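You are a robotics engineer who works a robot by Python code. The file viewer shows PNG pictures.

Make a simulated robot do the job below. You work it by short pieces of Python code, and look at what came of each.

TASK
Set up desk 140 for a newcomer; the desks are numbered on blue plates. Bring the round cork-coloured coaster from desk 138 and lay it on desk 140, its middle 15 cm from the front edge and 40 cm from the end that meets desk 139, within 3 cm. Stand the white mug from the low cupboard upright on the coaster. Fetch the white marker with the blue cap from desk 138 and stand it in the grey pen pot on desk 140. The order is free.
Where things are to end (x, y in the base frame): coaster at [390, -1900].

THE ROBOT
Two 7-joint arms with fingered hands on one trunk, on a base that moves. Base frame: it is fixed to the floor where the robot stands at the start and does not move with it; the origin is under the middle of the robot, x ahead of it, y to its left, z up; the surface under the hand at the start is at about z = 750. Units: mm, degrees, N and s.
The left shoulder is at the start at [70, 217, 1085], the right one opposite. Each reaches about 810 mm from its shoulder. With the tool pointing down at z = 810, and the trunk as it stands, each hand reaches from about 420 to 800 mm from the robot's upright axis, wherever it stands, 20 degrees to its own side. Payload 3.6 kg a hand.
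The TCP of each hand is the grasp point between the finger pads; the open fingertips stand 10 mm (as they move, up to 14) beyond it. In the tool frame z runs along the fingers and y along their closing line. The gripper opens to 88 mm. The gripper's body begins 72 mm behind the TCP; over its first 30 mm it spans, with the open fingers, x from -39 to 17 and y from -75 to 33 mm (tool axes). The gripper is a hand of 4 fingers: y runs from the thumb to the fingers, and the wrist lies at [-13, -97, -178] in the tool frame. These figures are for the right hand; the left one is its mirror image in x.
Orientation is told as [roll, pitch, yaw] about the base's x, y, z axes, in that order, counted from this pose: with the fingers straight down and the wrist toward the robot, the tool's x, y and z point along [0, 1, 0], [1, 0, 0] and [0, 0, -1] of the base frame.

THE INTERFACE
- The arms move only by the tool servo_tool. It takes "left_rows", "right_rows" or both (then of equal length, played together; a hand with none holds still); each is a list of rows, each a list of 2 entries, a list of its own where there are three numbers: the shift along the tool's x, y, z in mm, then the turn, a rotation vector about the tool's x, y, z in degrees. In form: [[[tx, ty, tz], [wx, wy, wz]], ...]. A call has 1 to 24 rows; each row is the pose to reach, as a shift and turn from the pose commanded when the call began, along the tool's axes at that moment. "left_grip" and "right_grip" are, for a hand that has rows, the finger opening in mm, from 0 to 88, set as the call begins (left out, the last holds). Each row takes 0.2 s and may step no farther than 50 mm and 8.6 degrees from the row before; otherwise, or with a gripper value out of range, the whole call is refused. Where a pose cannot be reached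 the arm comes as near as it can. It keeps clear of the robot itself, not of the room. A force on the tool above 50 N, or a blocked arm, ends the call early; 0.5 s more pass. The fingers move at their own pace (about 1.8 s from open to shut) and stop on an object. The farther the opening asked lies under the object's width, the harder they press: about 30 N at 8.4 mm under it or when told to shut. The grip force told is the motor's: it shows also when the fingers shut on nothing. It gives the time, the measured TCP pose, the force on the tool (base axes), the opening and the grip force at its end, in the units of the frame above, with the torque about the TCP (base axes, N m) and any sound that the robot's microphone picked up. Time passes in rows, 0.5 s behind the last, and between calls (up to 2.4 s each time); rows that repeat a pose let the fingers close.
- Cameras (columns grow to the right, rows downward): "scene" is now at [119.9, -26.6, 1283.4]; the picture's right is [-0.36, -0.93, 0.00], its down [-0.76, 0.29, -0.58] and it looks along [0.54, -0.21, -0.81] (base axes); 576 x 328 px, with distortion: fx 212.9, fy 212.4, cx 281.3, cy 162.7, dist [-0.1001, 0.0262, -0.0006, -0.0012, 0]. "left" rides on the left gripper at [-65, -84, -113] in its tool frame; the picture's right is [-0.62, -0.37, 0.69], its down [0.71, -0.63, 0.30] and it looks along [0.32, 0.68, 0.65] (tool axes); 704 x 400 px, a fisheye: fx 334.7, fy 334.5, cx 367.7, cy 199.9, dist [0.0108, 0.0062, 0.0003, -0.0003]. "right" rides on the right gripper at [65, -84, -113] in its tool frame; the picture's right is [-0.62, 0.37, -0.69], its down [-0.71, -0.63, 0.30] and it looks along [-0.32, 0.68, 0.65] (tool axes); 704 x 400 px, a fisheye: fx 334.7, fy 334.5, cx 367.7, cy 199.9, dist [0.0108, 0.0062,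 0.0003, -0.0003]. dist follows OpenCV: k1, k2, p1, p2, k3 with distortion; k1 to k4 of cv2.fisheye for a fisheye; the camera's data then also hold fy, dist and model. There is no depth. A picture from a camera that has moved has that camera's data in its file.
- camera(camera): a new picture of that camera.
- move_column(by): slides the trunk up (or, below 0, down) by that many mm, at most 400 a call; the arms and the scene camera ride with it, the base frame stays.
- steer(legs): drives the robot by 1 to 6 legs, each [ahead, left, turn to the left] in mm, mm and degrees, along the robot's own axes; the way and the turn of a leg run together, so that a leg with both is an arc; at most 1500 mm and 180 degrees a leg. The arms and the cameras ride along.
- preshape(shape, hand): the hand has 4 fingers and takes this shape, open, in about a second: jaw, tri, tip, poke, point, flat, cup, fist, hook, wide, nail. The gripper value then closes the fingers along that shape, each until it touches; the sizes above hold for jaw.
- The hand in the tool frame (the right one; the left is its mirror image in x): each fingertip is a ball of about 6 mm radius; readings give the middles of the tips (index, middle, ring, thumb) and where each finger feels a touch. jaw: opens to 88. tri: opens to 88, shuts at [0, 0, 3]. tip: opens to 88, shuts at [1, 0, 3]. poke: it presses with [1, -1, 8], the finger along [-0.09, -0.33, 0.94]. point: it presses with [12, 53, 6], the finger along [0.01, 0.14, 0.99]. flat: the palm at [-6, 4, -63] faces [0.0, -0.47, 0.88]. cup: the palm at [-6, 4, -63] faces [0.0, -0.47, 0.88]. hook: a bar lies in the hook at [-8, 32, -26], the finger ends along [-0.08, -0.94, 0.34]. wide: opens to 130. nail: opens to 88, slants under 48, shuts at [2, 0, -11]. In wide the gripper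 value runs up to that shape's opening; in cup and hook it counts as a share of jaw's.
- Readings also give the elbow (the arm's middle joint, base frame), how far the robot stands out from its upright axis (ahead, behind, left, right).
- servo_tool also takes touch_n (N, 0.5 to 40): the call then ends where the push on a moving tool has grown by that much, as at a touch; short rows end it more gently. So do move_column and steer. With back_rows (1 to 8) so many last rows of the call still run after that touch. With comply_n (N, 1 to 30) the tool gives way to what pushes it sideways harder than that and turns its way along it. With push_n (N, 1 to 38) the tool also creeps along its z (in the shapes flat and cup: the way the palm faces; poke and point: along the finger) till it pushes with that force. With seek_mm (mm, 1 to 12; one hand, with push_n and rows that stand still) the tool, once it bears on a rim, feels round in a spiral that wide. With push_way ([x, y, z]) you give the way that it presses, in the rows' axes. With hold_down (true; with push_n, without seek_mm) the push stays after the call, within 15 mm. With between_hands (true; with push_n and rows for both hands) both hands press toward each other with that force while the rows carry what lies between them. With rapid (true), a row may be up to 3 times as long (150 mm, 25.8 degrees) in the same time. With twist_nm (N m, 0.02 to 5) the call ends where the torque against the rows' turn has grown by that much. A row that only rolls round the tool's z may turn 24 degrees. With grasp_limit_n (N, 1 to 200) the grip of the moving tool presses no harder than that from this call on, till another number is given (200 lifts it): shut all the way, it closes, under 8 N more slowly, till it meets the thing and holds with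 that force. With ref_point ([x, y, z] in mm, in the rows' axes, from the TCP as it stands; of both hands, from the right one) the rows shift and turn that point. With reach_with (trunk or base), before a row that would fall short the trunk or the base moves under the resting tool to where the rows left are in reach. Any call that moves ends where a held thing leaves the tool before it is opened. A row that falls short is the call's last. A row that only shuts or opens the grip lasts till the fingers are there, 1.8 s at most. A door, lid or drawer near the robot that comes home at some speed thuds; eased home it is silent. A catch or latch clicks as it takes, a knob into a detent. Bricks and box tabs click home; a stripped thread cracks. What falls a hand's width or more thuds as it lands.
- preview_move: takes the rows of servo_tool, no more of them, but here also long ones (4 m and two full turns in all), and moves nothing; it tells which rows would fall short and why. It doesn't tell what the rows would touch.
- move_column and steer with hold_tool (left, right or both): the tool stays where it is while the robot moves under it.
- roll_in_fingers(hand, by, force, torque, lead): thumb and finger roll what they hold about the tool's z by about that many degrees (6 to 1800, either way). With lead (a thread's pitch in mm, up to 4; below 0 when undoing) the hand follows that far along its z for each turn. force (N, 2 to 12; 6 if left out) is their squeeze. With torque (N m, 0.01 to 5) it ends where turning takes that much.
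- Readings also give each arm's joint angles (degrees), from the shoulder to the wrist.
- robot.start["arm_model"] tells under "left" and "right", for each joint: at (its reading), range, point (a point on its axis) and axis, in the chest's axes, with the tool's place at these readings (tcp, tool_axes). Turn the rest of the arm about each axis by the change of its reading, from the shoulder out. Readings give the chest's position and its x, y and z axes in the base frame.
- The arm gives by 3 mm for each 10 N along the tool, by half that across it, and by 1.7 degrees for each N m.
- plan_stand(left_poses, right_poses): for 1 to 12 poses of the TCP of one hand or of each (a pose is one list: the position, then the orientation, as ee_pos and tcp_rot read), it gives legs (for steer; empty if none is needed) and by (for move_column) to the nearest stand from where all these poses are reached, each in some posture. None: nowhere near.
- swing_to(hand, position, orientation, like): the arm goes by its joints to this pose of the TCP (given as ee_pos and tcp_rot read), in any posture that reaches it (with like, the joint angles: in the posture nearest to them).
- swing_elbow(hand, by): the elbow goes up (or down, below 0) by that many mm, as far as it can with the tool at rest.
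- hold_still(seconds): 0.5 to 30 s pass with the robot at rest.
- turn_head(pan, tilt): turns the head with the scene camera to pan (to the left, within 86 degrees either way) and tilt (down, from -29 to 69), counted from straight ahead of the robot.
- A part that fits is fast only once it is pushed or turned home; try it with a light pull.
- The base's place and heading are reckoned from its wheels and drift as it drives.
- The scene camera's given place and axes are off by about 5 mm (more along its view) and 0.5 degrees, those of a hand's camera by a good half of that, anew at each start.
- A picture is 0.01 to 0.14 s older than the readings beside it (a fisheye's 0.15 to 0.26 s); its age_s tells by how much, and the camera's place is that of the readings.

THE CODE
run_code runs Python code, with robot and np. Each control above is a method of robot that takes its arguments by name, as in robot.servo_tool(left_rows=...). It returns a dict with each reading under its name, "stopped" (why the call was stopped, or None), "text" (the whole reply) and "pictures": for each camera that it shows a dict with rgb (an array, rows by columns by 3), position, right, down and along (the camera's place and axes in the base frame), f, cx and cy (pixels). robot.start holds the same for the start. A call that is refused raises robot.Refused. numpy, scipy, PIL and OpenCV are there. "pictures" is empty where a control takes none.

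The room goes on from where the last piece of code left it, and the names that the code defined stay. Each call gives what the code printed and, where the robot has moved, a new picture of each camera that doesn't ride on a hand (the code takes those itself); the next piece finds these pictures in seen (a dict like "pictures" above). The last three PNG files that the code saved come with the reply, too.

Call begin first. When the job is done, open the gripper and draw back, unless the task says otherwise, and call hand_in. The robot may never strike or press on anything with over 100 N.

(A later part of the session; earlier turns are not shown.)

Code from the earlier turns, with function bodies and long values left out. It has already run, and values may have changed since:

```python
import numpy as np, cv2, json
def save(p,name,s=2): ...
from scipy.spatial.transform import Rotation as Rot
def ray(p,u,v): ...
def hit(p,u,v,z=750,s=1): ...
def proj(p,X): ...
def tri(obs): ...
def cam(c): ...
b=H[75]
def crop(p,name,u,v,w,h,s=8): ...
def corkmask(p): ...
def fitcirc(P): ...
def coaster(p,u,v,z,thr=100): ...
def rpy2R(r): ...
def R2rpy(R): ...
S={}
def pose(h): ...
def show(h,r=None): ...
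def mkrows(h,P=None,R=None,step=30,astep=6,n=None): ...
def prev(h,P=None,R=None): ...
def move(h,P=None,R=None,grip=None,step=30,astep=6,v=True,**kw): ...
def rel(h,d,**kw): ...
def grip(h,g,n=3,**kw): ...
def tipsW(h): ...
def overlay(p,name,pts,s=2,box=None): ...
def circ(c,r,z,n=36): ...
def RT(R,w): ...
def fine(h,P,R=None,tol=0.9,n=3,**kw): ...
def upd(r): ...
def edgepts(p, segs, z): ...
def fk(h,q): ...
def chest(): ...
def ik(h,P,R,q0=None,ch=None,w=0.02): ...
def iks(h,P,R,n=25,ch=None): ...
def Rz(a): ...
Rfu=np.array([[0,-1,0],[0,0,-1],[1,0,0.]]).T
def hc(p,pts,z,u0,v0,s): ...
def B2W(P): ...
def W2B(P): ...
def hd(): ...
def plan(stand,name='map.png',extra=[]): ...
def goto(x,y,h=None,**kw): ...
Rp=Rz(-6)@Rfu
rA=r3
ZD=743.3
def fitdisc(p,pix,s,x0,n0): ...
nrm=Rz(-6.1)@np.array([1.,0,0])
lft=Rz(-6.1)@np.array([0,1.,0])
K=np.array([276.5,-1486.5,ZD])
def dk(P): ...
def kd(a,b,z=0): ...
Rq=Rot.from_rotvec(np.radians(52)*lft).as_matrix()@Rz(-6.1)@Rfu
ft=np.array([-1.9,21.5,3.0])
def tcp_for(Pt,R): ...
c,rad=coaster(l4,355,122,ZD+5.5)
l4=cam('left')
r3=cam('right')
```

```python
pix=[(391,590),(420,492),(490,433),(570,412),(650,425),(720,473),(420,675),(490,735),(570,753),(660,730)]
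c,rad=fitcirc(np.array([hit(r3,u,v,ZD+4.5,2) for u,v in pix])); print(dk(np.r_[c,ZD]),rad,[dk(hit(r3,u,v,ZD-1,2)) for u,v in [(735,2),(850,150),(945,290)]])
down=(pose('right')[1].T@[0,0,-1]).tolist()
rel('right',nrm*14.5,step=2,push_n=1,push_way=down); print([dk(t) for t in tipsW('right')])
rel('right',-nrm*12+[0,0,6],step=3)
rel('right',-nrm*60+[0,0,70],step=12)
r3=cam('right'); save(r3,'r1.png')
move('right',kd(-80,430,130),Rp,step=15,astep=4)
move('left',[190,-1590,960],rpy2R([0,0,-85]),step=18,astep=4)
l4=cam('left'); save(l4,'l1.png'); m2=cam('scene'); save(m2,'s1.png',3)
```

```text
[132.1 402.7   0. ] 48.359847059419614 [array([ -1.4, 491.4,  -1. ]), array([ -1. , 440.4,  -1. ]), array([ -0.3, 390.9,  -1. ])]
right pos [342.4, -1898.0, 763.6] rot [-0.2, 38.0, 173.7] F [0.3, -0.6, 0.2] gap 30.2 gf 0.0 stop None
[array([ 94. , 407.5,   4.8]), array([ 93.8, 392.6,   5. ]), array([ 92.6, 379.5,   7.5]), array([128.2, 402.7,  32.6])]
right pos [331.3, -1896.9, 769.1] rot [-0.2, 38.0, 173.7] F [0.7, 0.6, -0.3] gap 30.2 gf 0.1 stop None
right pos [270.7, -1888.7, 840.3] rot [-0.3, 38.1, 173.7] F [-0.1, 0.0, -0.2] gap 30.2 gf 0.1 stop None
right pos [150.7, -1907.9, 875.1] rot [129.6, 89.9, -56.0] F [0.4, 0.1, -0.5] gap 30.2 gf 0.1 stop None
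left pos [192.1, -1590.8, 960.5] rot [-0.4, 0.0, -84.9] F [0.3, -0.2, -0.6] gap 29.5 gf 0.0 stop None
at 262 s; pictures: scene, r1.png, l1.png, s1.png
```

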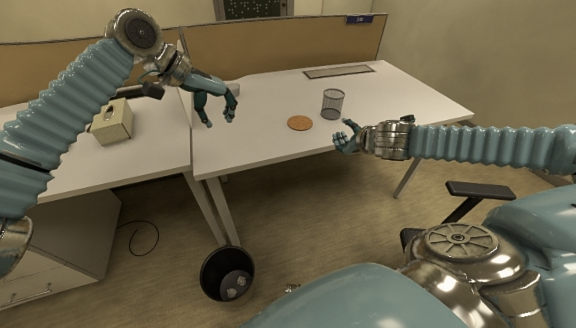

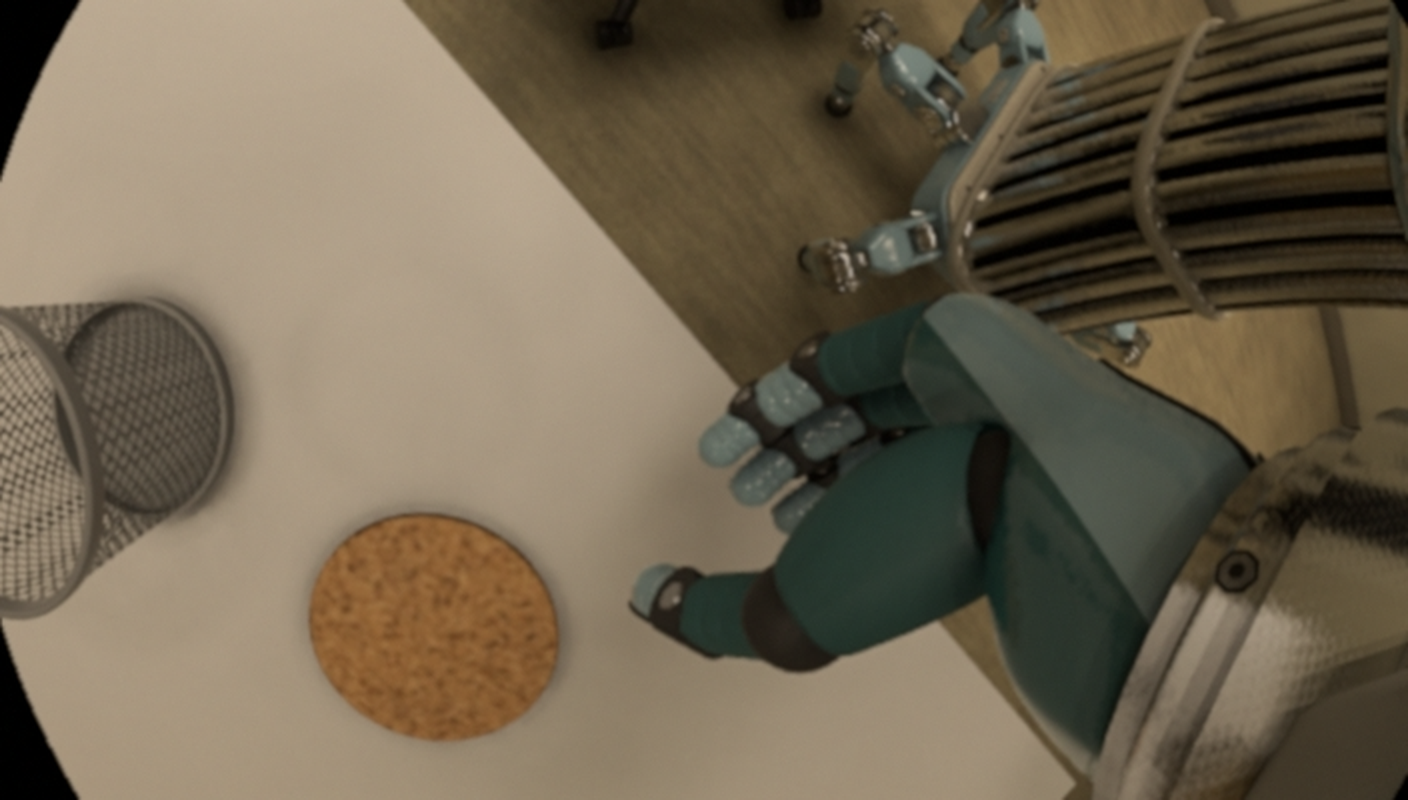

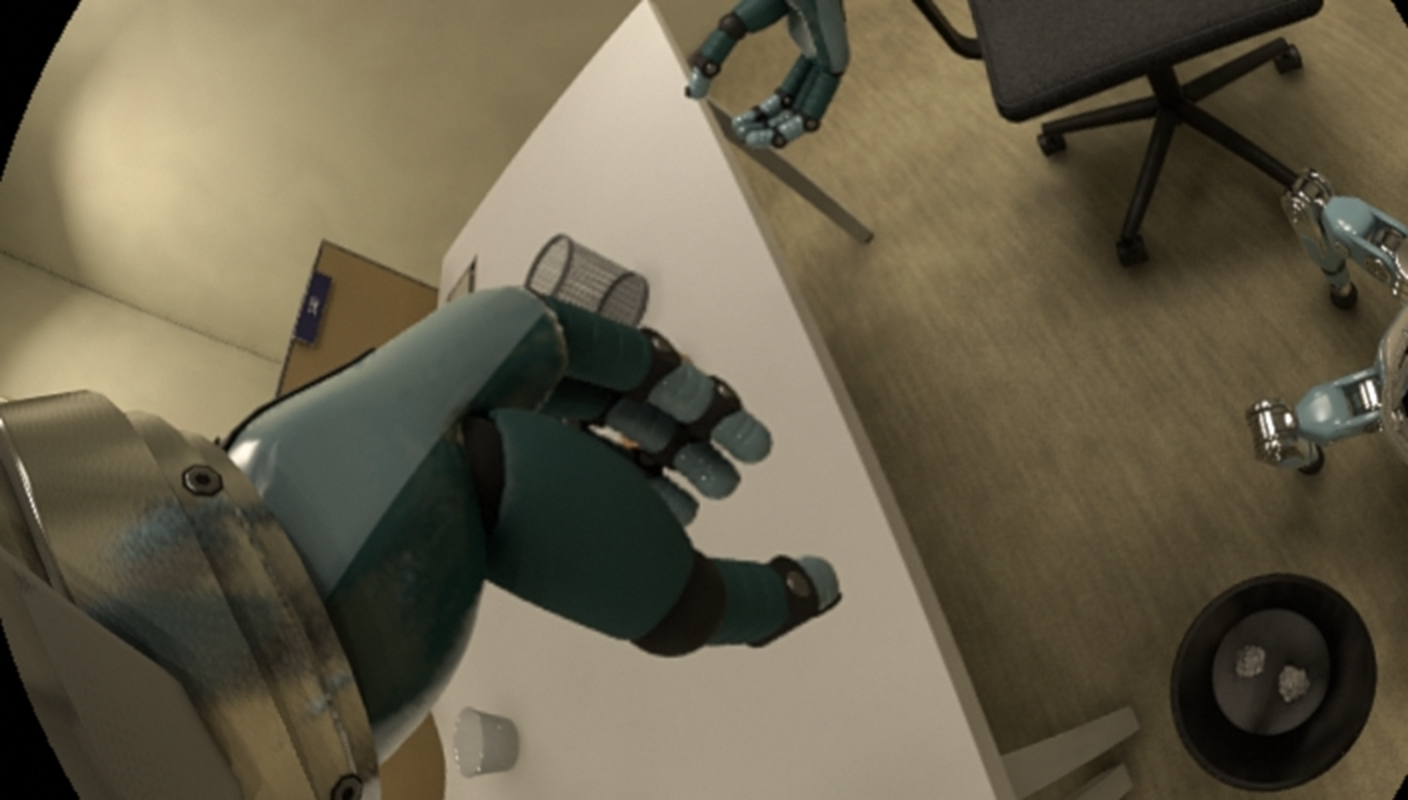

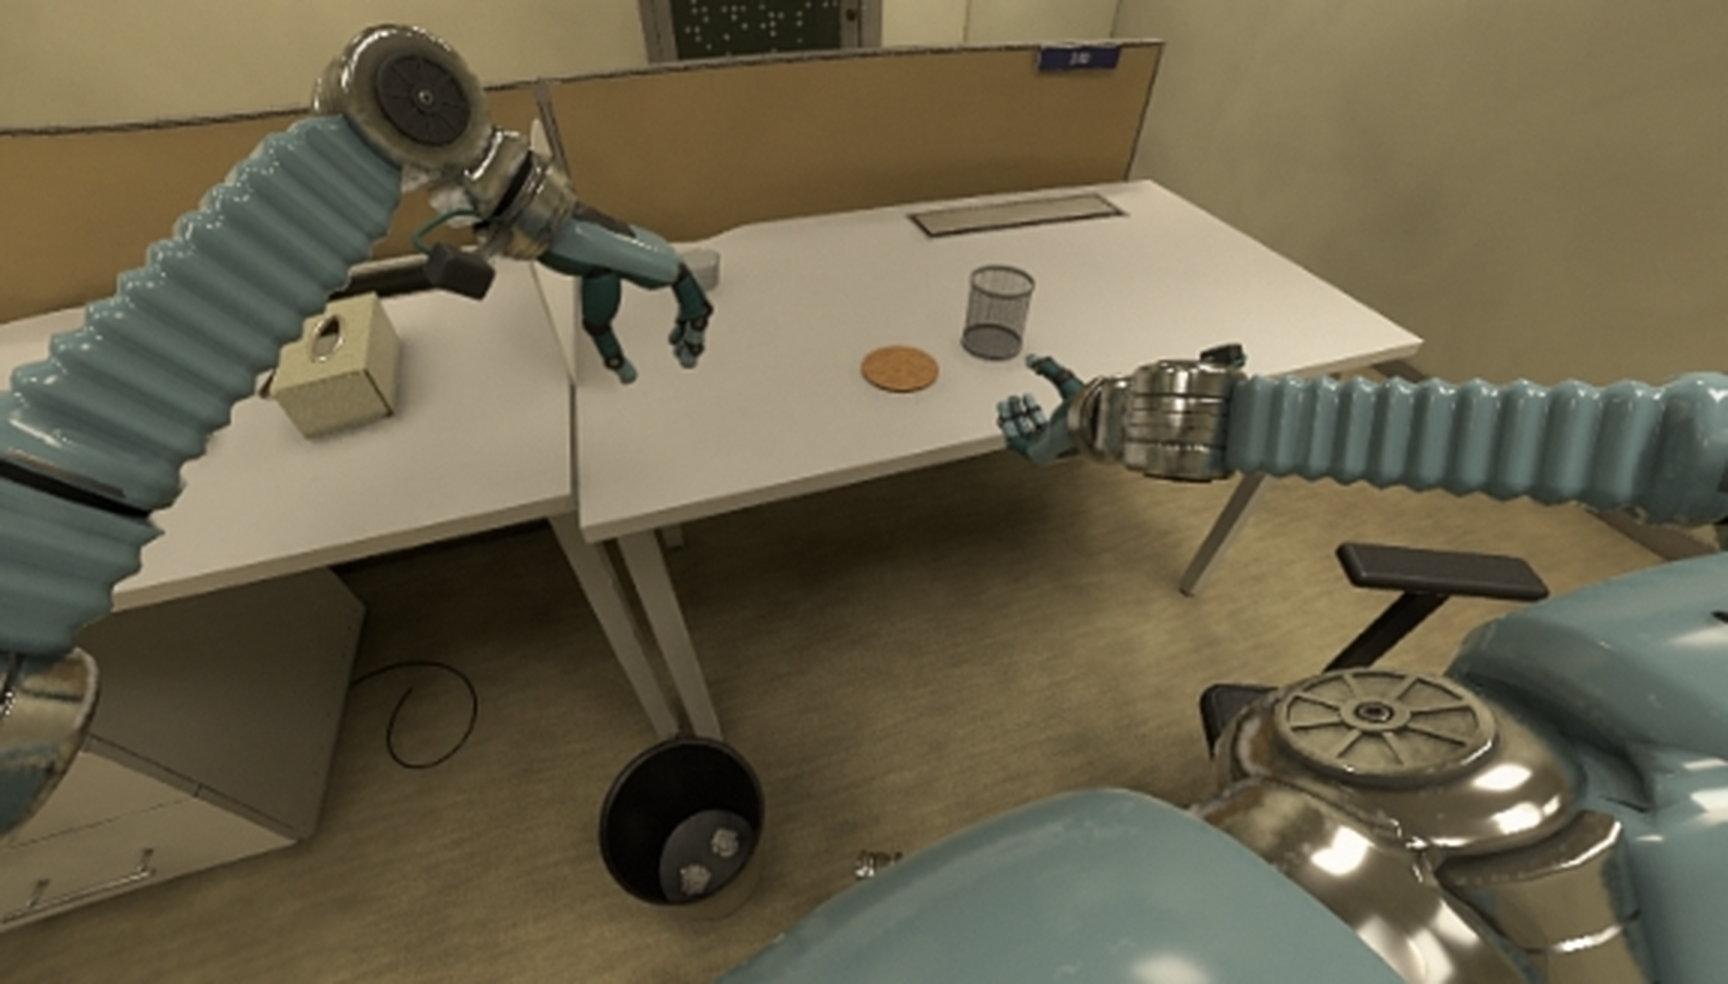

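```python
ZD=742.5; K[2]=ZD
c,rad=coaster(r3,217,314,ZD+5,120); print('r',dk(np.r_[c,ZD]),rad,'corner',dk(hit(r3,1076,785,ZD,2)),'edge',dk(hit(r3,600,230,ZD,2)))
c,rad=coaster(m2,300,123,ZD+4); print('s',dk(np.r_[c,ZD]),rad,'corner',dk(hit(m2,582,527,ZD,3)),'edge',dk(hit(m2,930,448,ZD,3)))
move('left',[200,-1500,980],rpy2R([0,0,-62]),step=18,astep=4)
l4=cam('left'); save(l4,'l1.png')
print('pot bottom',dk(hit(m2,992,341,ZD+3,3)),dk(hit(r3,143,408,ZD+3,2)),dk(hit(rA,342,267,ZD+3,2)))
X,e=tri([(m2,1002,281,3),(rA,224,362,2)]); print('pot top',dk(X),e,np.linalg.norm(hit(m2,969,279,X[2],3)-hit(m2,1035,284,X[2],3)))
print(fitcirc(np.array([hit(r3,u,v,ZD+3,2) for u,v in [(235,410),(215,340),(150,298),(210,485),(60,390)]])))
```

```text
r [144.7 401.1   0. ] 48.66499874410409 corner [-3.8  1.2  0. ] edge [ -4.8 464.7   0. ]
s [162.5 403.7   0. ] 51.37437001732557 corner [5.7 0.2 0. ] edge [  9.1 380.6   0. ]
left pos [199.5, -1500.0, 980.6] rot [0.3, 0.1, -62.0] F [0.3, 0.1, 0.5] gap 29.5 gf 0.0 stop None
pot bottom [187.3 551.3   3. ] [163.3 539.    3. ] [164.  539.9   3. ]
pot top [188.5 548.6  87.9] [np.float64(5.3), np.float64(5.3)] 86.04048105234696
(array([  381.5, -2040.5]), np.float64(40.16238077711827))
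at 263 s; pictures: scene, l1.png
```

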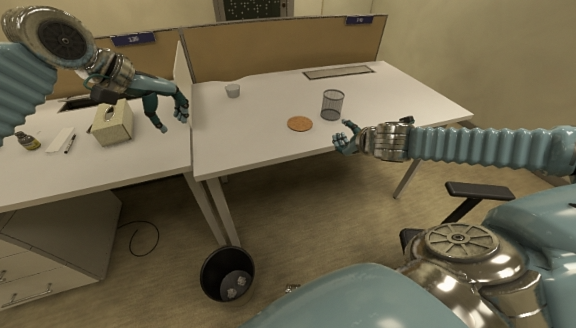

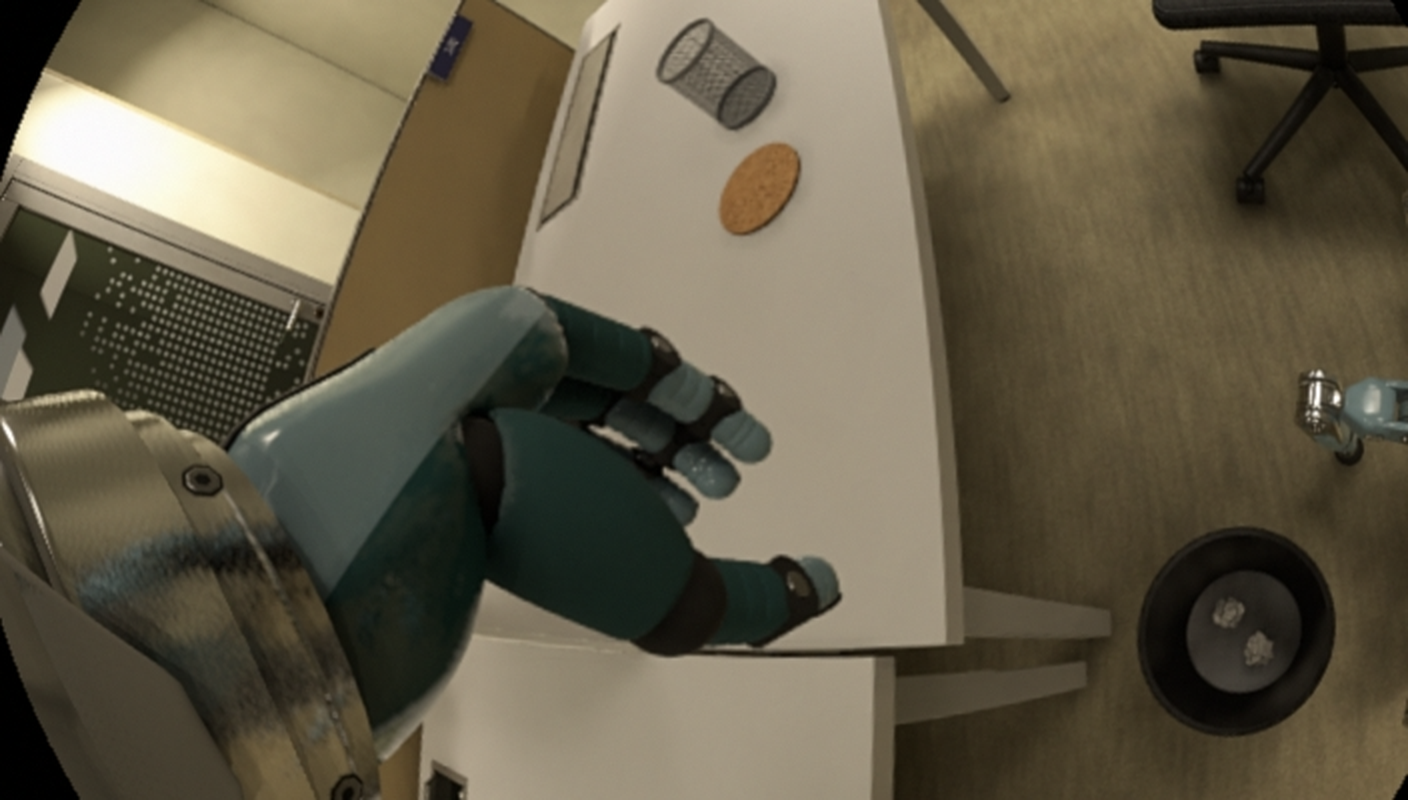

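```python
STAND140=list(S['robot x, y, heading']); print(STAND140)
c,rad=coaster(l4,380,94,ZD+5); print('l',dk(np.r_[c,ZD]),rad,'corner',dk(hit(l4,947,645,ZD,2)))
X,e=tri([(l4,685,52,2),(rA,224,362,2),(m2,1002,281,3)]); print('pot top',dk(X),e,'bottom',dk(hit(l4,747,97,ZD+3,2)))
move('left',B2W([470,200,930]),Rz(hd())@rpy2R([0,0,0]),step=25,astep=5,grip=60)
move('right',B2W([540,-200,880]),step=25)
upd(robot.move_column(by=80))
r=upd(robot.steer(legs=[[-110,35,0],[-200,150,0]])); print(S['robot x, y, heading'],S['stopped'])
r=upd(robot.swing_to(hand='right',position=B2W([480,-230,1000]).tolist(),orientation=[0,0,hd()],like=[59.8, 60.9, -36.4, 117.3, 61.6, -93.3, 41.1])); show('right'); print(S['right_joint angles'],S['stands out'])
```

```text
[-339.3, -1531.4, 5.8]
l [152.3 398.1   0. ] 50.36335222232808 corner [-2.6 -1.7  0. ]
pot top [179.6 545.3  90.7] [np.float64(1.8), np.float64(4.9), np.float64(6.3)] bottom [173.5 542.5   3. ]
left pos [106.6, -1284.2, 930.3] rot [-0.2, -0.1, 5.5] F [0.1, -0.3, 0.3] gap 61.5 gf 0.0 stop None
right pos [220.6, -1674.9, 877.6] rot [60.6, 89.8, -125.2] F [-0.1, 0.0, 0.1] gap 30.2 gf 0.0 stop None
[-664.6, -1373.8, 5.9] None
right pos [-163.4, -1553.2, 999.8] rot [0.2, 0.1, 6.0] F [0.1, -0.4, -0.9] gap 30.2 gf 0.0 stop None
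[56.2, 64.9, -35.4, 125.5, 62.9, -92.7, 46.6] [533.0, 326.0, 536.0, 538.0]
at 280 s; pictures: scene
```

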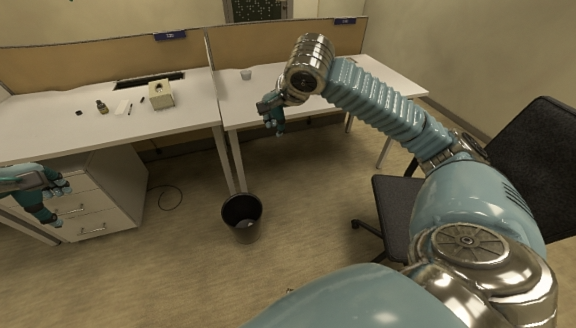

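```python
r=upd(robot.steer(legs=[[0,0,70],[1450,0,0]])); print(S['robot x, y, heading'],S['stopped'])
goto(-230,250,84)
upd(robot.turn_head(pan=0,tilt=35))
q1=cam('scene'); save(q1,'s1.png',3); lq=cam('left'); save(lq,'l1.png'); rq=cam('right'); save(rq,'r1.png')
```

```text
[-299.0, 45.7, 74.9] None
[-224.3, 250.0, 83.9] None [533.0, 317.0, 535.0, 538.0]
at 313 s; pictures: scene, s1.png, l1.png, r1.png
```

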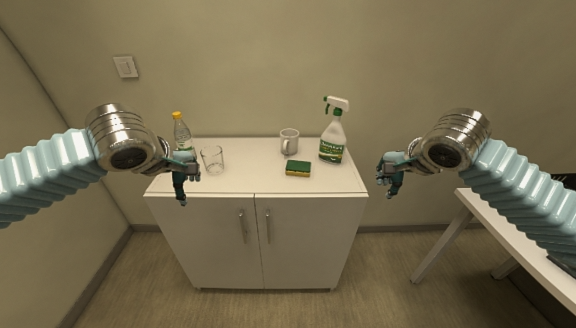

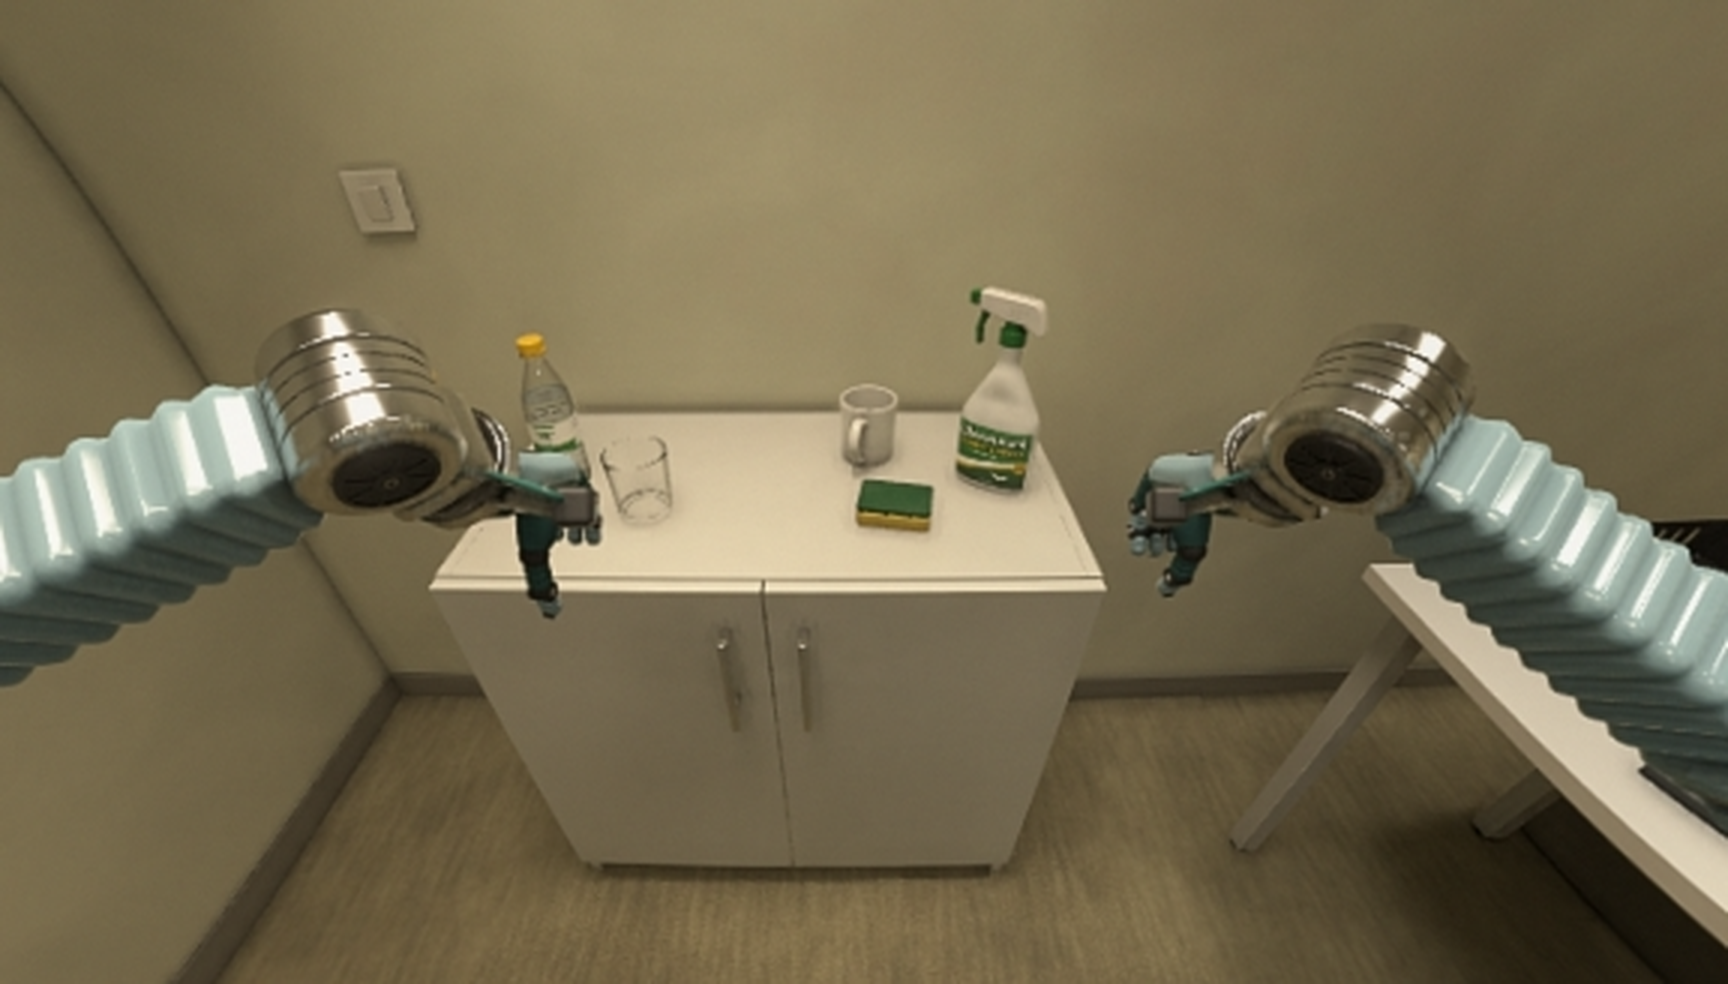

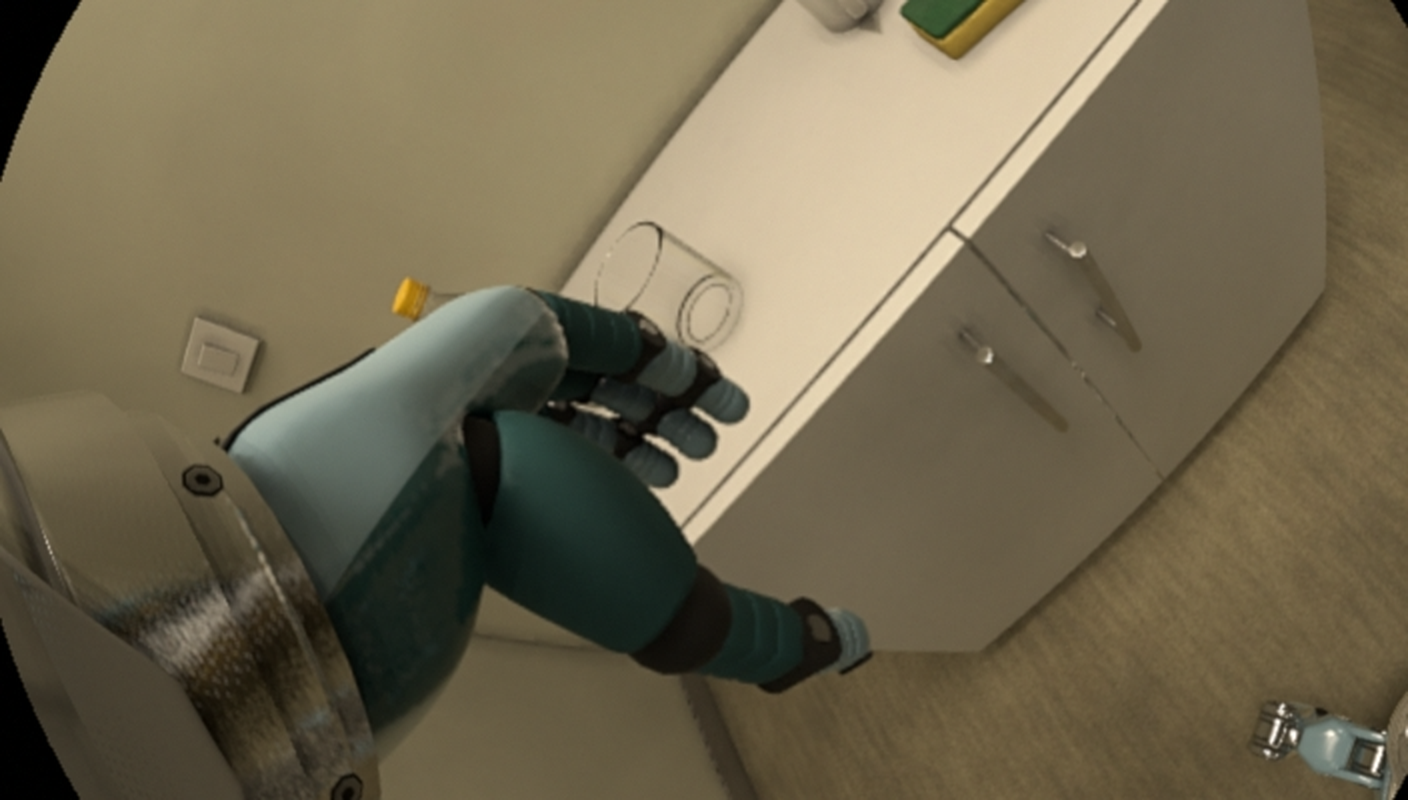

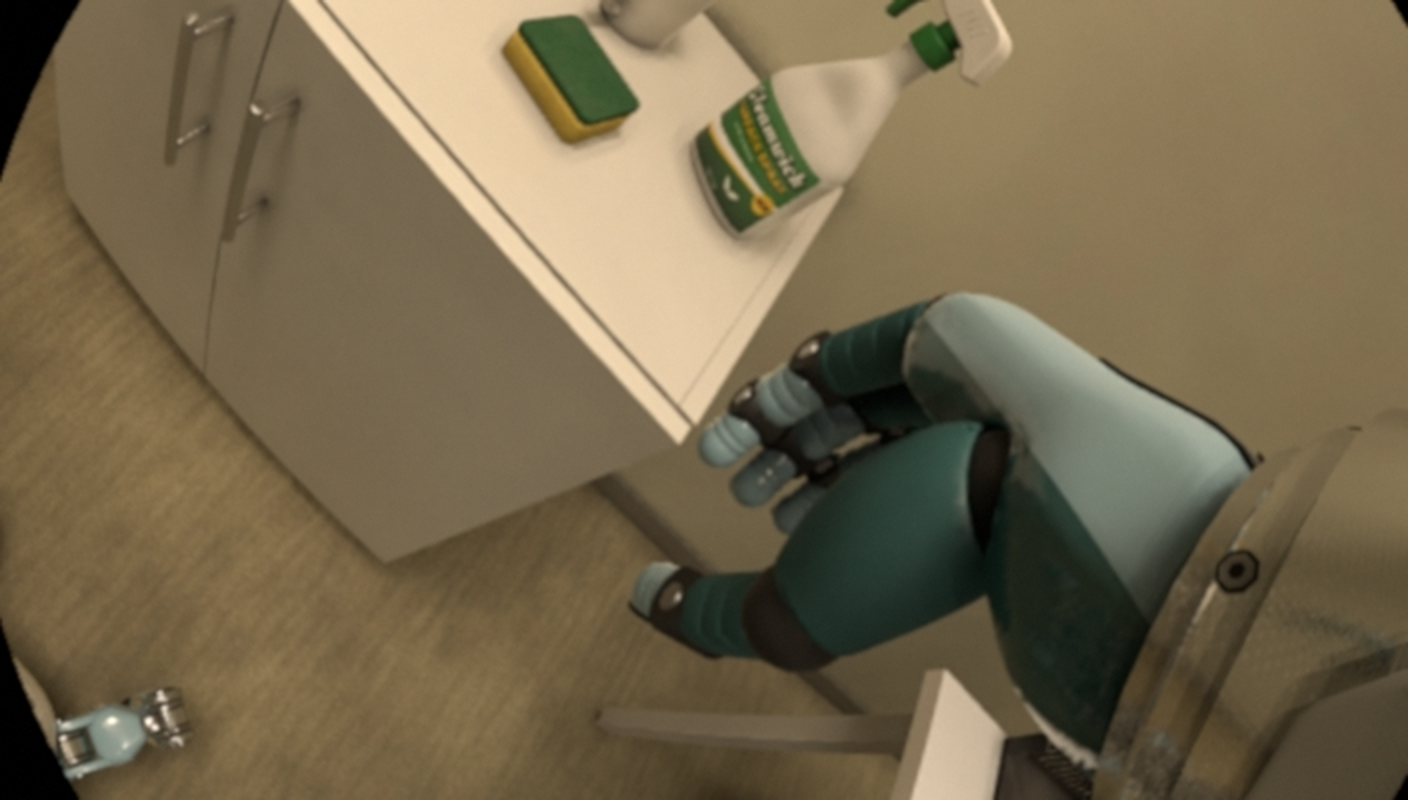

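```python
def pr(nm,o): X,e=tri(o); print(nm,X,'B',W2B(X),e); return X
pr('door gap',[(q1,763,581,3),(lq,950,229,2)])
Xc=pr('corner',[(q1,1106,591,3),(rq,681,443,2)])
pr('sponge c',[(q1,857,508,3),(lq,936,38,2),(rq,520,24,2)])
pr('nozzle',[(q1,976,296,3),(b,660,372,3)])
pr('cap',[(q1,1013,336,3),(rq,932,47,2)])
pr('glass',[(q1,646,505,3),(lq,711,311,2)])
Xm=pr('mugtop',[(q1,868,398,3),(b,601,461,3)])
zc=Xc[2]
print('mug base',W2B(hit(q1,868,449,zc,3)),'back',W2B(hit(q1,750,413,zc,3)),'foot',W2B(hit(q1,1000,872,0,3)))
m=hit(q1,868,449,zc,3)
for h in (85,90,95,100): print(h,W2B(hit(q1,868,398,zc+h,3)),np.linalg.norm(hit(q1,839,398,zc+h,3)-hit(q1,898,398,zc+h,3)))
```

```text
door gap [-247.5  934.9  804.6] B [678.5  95.9 804.6] [np.float64(3.8), np.float64(3.8)]
corner [127.9 851.5 830. ] B [ 635.6 -286.3  830. ] [np.float64(2.9), np.float64(2.9)]
sponge c [-126.4 1033.1  824.6] B [789.1 -14.1 824.6] [np.float64(5.6), np.float64(0.9), np.float64(4.8)]
nozzle [  44.2 1175.  1055.3] B [ 948.3 -168.7 1055.3] [np.float64(2.7), np.float64(2.7)]
cap [  85.3 1140.8 1007.4] B [ 918.7 -213.2 1007.4] [np.float64(3.8), np.float64(3.8)]
glass [-396.  1070.6  822.3] B [797.7 257.9 822.3] [np.float64(6.0), np.float64(6.0)]
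mugtop [ -82.8 1242.8  881. ] B [1002.2  -35.2  881. ] [np.float64(2.5), np.float64(2.5)]
mug base [934.7 -33.3 830. ] back [1045.8  151.6  830. ] foot [ 698.3 -306.4    0. ]
85 [929.6 -31.4 915. ] 80.87251437212471
90 [919.7 -31.  920. ] 79.85452211304788
95 [909.8 -30.6 925. ] 78.83652985397104
100 [899.9 -30.2 930. ] 77.81853759489421
at 313 s; pictures: none, as the robot has not moved
```

```python
MUG=B2W([970,-33,810])
upd(robot.move_column(by=70))
move('left',B2W([470,200,1060]),step=25)
upd(robot.preshape(shape='wide',hand='left'))
r=upd(robot.steer(legs=[[0,-150,0],[245,0,0]])); print(S['robot x, y, heading'],S['stopped'])
print(W2B(MUG))
Rm=Rz(hd())@rpy2R([0,0,-60])
prev('left',MUG+[0,0,65],Rm)
move('left',MUG+Rz(hd())@[-60,30,210],Rm,step=20,astep=5,grip=112); print(S['left_joint angles'],W2B(S['left_elbow']))
upd(robot.turn_head(pan=0,tilt=40))
q2=cam('scene'); save(q2,'s1.png',3); lq=cam('left'); save(lq,'l1.png'); rq=cam('right'); save(rq,'r1.png')
```

```text
left pos [-373.6, 737.4, 1062.3] rot [-0.1, -0.2, 83.2] F [0.0, -0.3, 0.1] gap 61.5 gf 0.0 stop None
[-50.0, 477.6, 84.0] None
[725.4 114.9 810. ]
left hand would fall short: row 8 (row 8: the arm is stretched; short by 21.0 mm and 4.0 degrees; no clear posture reaches the last pose from here; it does with the base 100.0 mm ahead and 0.0 to the left; it does with the tool turned by [27.0, 12.0, 0.0] degrees about the base axes; with reach_with the robot looks for a place from which the rows are in reach)
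left fingertips at the last pose, as now bent (base frame): [[-22.0, 1236.0, 887.0], [-27.0, 1250.0, 886.0], [-32.0, 1262.0, 889.0], [-153.0, 1183.0, 888.0]]
left pos [-124.8, 1156.3, 1020.4] rot [0.0, 0.0, 23.7] F [-0.2, -0.1, -0.8] gap 111.3 gf 0.0 stop None
[84.2, 29.0, -68.4, 53.4, 97.5, -72.7, -39.4] [ 323.9  325.2 1139.7]
at 326 s; pictures: scene, s1.png, l1.png, r1.png
```

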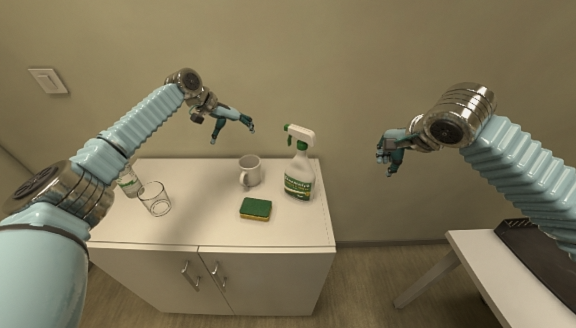

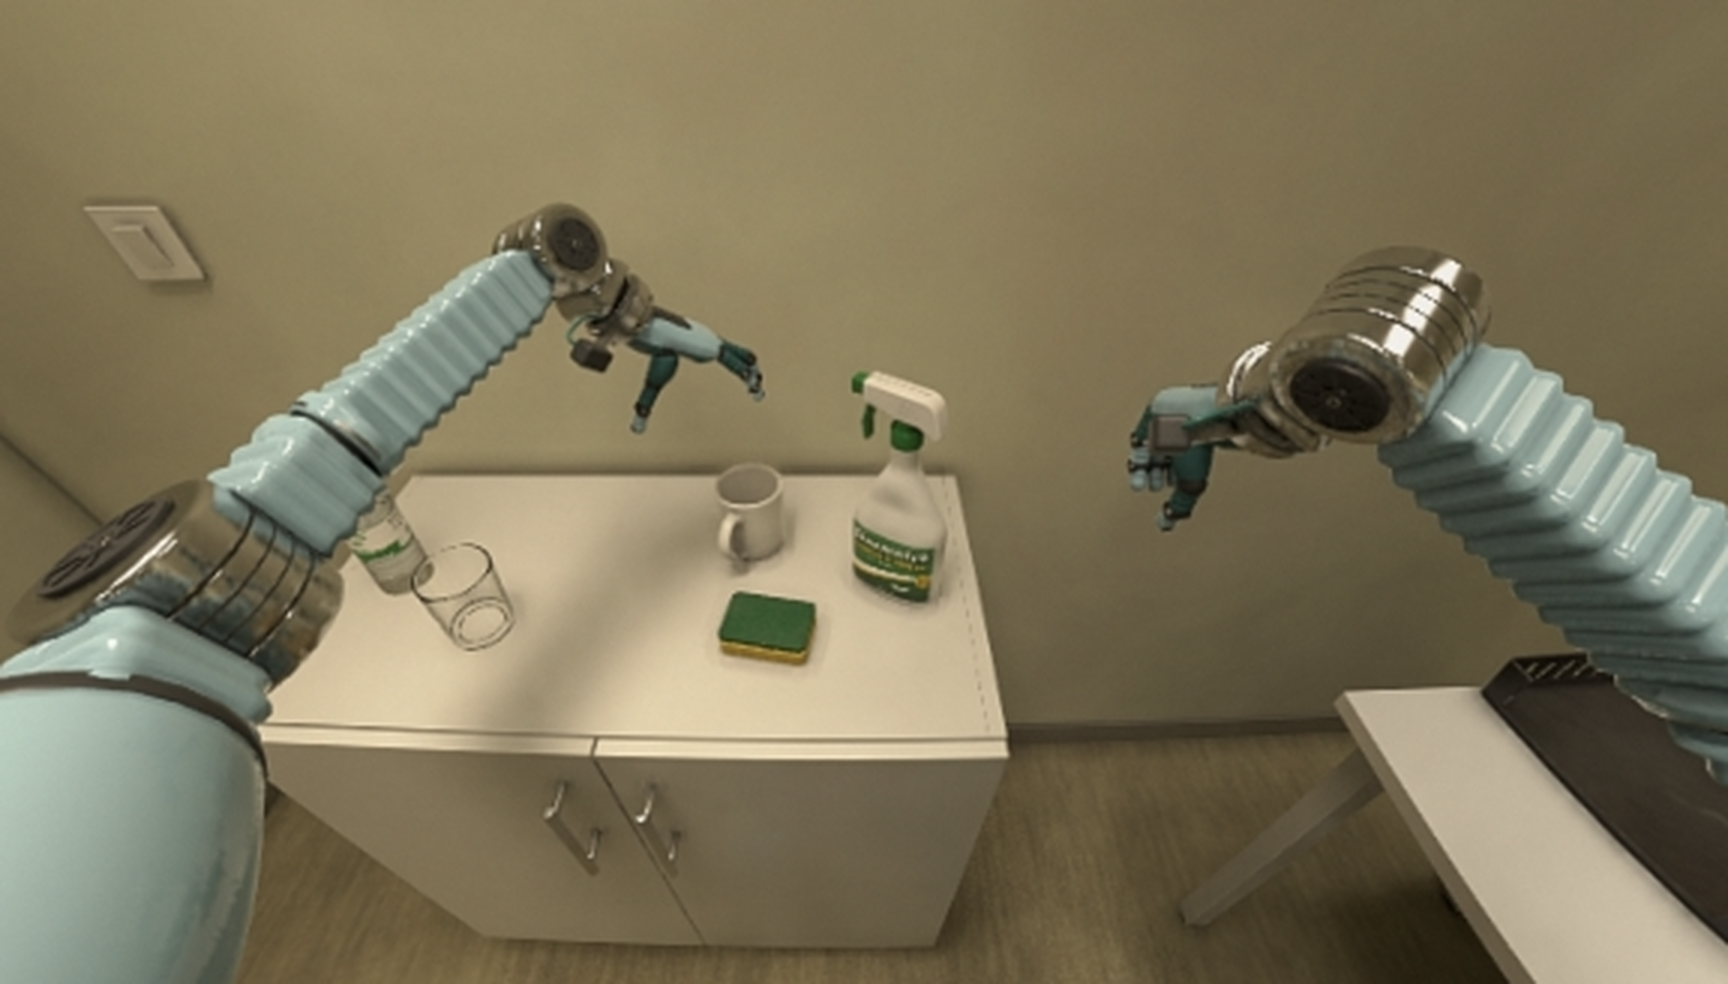

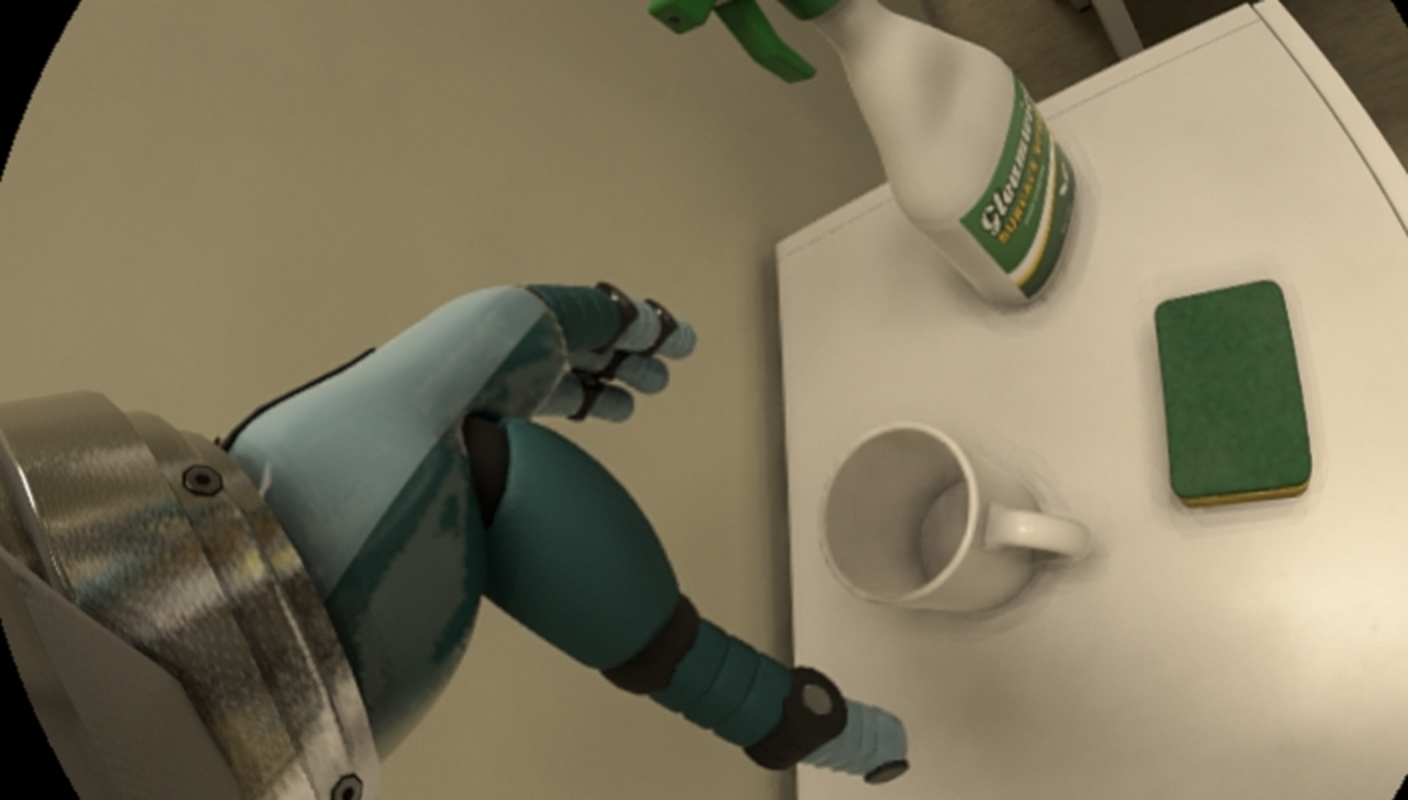

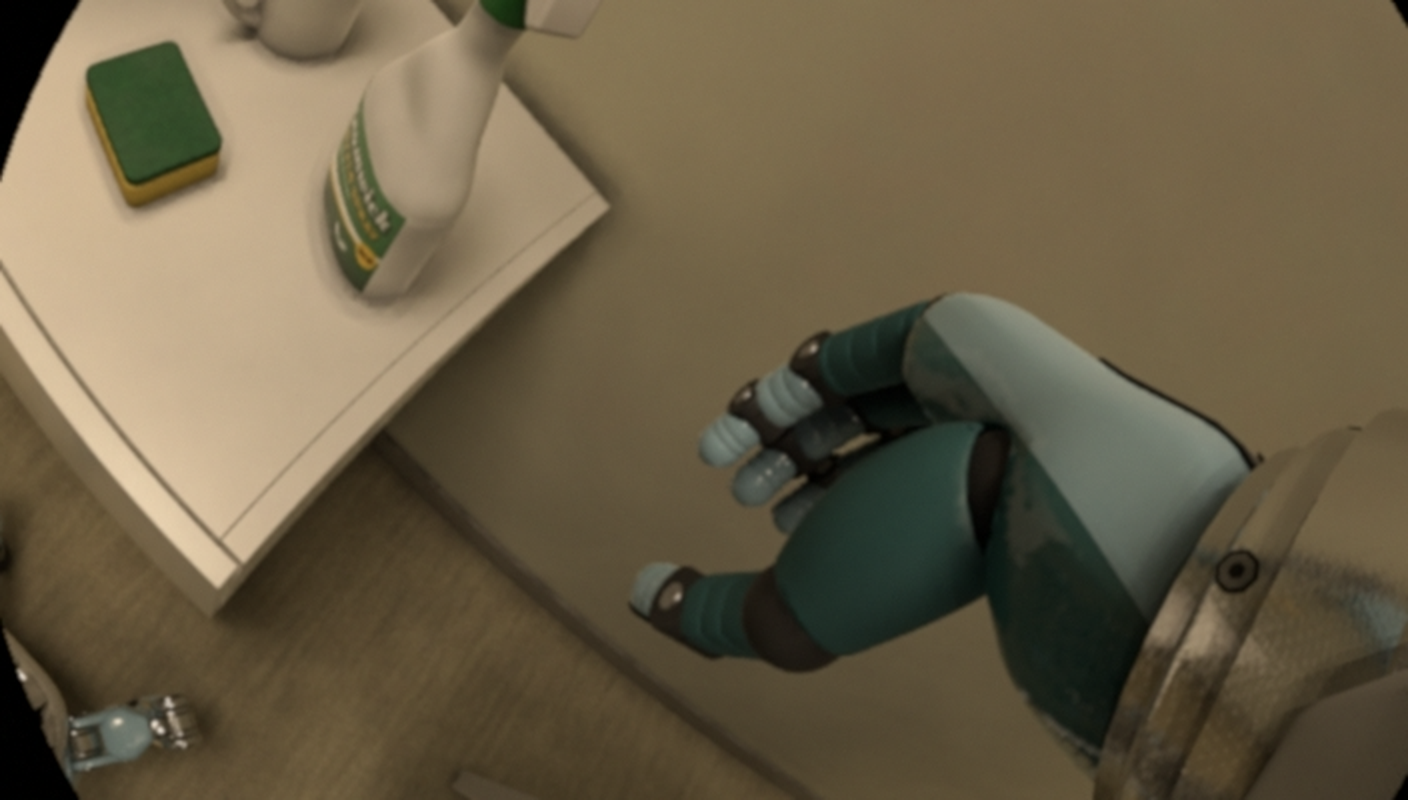

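```python
pr('backcorner',[(q2,957,476,3),(lq,777,245,2),(rq,609,206,2)])
pr('frontcorner',[(q2,1005,738,3),(rq,242,564,2),(lq,1274,2,2)])
pr('nozzle',[(q2,859,382,3),(lq,675,12,2)])
Xm=pr('rim',[(q2,748,485,3),(lq,900,514,2)])
pr('handle tip',[(q2,727,525,3),(lq,1040,527,2)])
rim=[(822,520),(840,462),(875,432),(910,424),(950,441),(977,495),(968,552),(935,593),(890,604),(845,582)]
for z in (885,890,895,900,905,910):
    c,rad=fitcirc(np.array([hit(lq,u,v,z,2) for u,v in rim])); print(z,W2B(np.r_[c,z]),rad, W2B(hit(q2,748,485,z,3)))
for z in (800,805,810,815):
    c,rad=fitcirc(np.array([hit(rq,u,v,z,2) for u,v in [(262,42),(280,55),(305,60),(330,54),(347,38)]])); print('base r',z,W2B(np.r_[c,z]),rad, 'inner floor l',W2B(hit(lq,978,537,z+5,2)))
```

```text
backcorner [ 196.9 1298.3  799.9] B [ 841.8 -159.7  799.9] [np.float64(6.6), np.float64(2.1), np.float64(4.7)]
frontcorner [148.6 895.5 804.9] B [ 436.2 -153.8  804.9] [np.float64(6.3), np.float64(6.1), np.float64(9.5)]
nozzle [  33.7 1141.4 1060.3] B [ 668.7  -13.9 1060.3] [np.float64(2.1), np.float64(2.1)]
rim [ -88.8 1186.7  905.6] B [701.  112.7 905.6] [np.float64(2.8), np.float64(2.8)]
handle tip [-111.4 1133.8  895.7] B [646.  129.6 895.7] [np.float64(1.4), np.float64(1.4)]
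885 [712.6 107.4 885. ] 40.09943325674468 [729.2 116.1 885. ]
890 [709.8 108.9 890. ] 39.29227880309313 [723.1 114.9 890. ]
895 [707.  110.5 895. ] 38.48512434944671 [717.1 113.7 895. ]
900 [704.1 112.  900. ] 37.677969895802654 [711.  112.5 900. ]
905 [701.3 113.6 905. ] 36.87081544218639 [705.  111.3 905. ]
910 [698.4 115.1 910. ] 36.063660988538444 [698.9 110.1 910. ]
base r 800 [709.2 111.4 800. ] 39.244581057920165 inner floor l [708.4 107.9 805. ]
base r 805 [705.1 107.8 805. ] 38.73224971252353 inner floor l [706.3 109.  810. ]
base r 810 [701.  104.1 810. ] 38.21991836716436 inner floor l [704.2 110.2 815. ]
base r 815 [697.  100.5 815. ] 37.707587021680546 inner floor l [702.2 111.3 820. ]
at 326 s; pictures: none, as the robot has not moved
```

```python
MUG=B2W([707,110,895]); H0=hd(); Rm=Rz(H0)@rpy2R([0,0,-68])
r=upd(robot.steer(legs=[[0,0,-15]],hold_tool='left')); print(S['robot x, y, heading'],S['stopped']); show('left')
upd(robot.move_column(by=-50,hold_tool='left')); show('left')
prev('left',MUG+[0,0,-24],Rm)
fine('left',MUG+[0,0,45]-Rm[:,0]*3,Rm,step=15,grip=106); print(S['left_joint angles'],S['left_fingertips'])
lq2=cam('left'); save(lq2,'l1.png'); q2=cam('scene'); crop(q2,'s1.png',130,80,200,150,6)
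```

```text
[-48.4, 478.1, 68.7] None
left pos [-122.4, 1158.1, 1020.2] rot [0.1, 0.1, 24.0] F [-0.5, -0.1, -0.2] gap 111.3 gf 0.1 stop None
left pos [-123.0, 1156.7, 1021.0] rot [0.2, 0.1, 24.0] F [0.3, 0.1, -0.3] gap 111.3 gf 0.0 stop None
every row is in reach
left fingertips at the last pose, as now bent (base frame): [[-23.0, 1205.0, 875.0], [-27.0, 1218.0, 874.0], [-31.0, 1231.0, 877.0], [-144.0, 1174.0, 876.0]]
left pos [-85.9, 1189.4, 940.8] rot [-0.4, -0.2, 16.1] F [1.0, -1.0, 0.6] gap 107.4 gf 0.0 stop None
[77.5, 45.3, -63.4, 56.8, 99.5, -73.3, -46.3] [[-5.2, 58.7, -2.9], [8.7, 60.1, -1.5], [23.4, 58.8, -4.2], [0.1, -58.7, -5.2]]
at 334 s; pictures: scene, l1.png, s1.png
```

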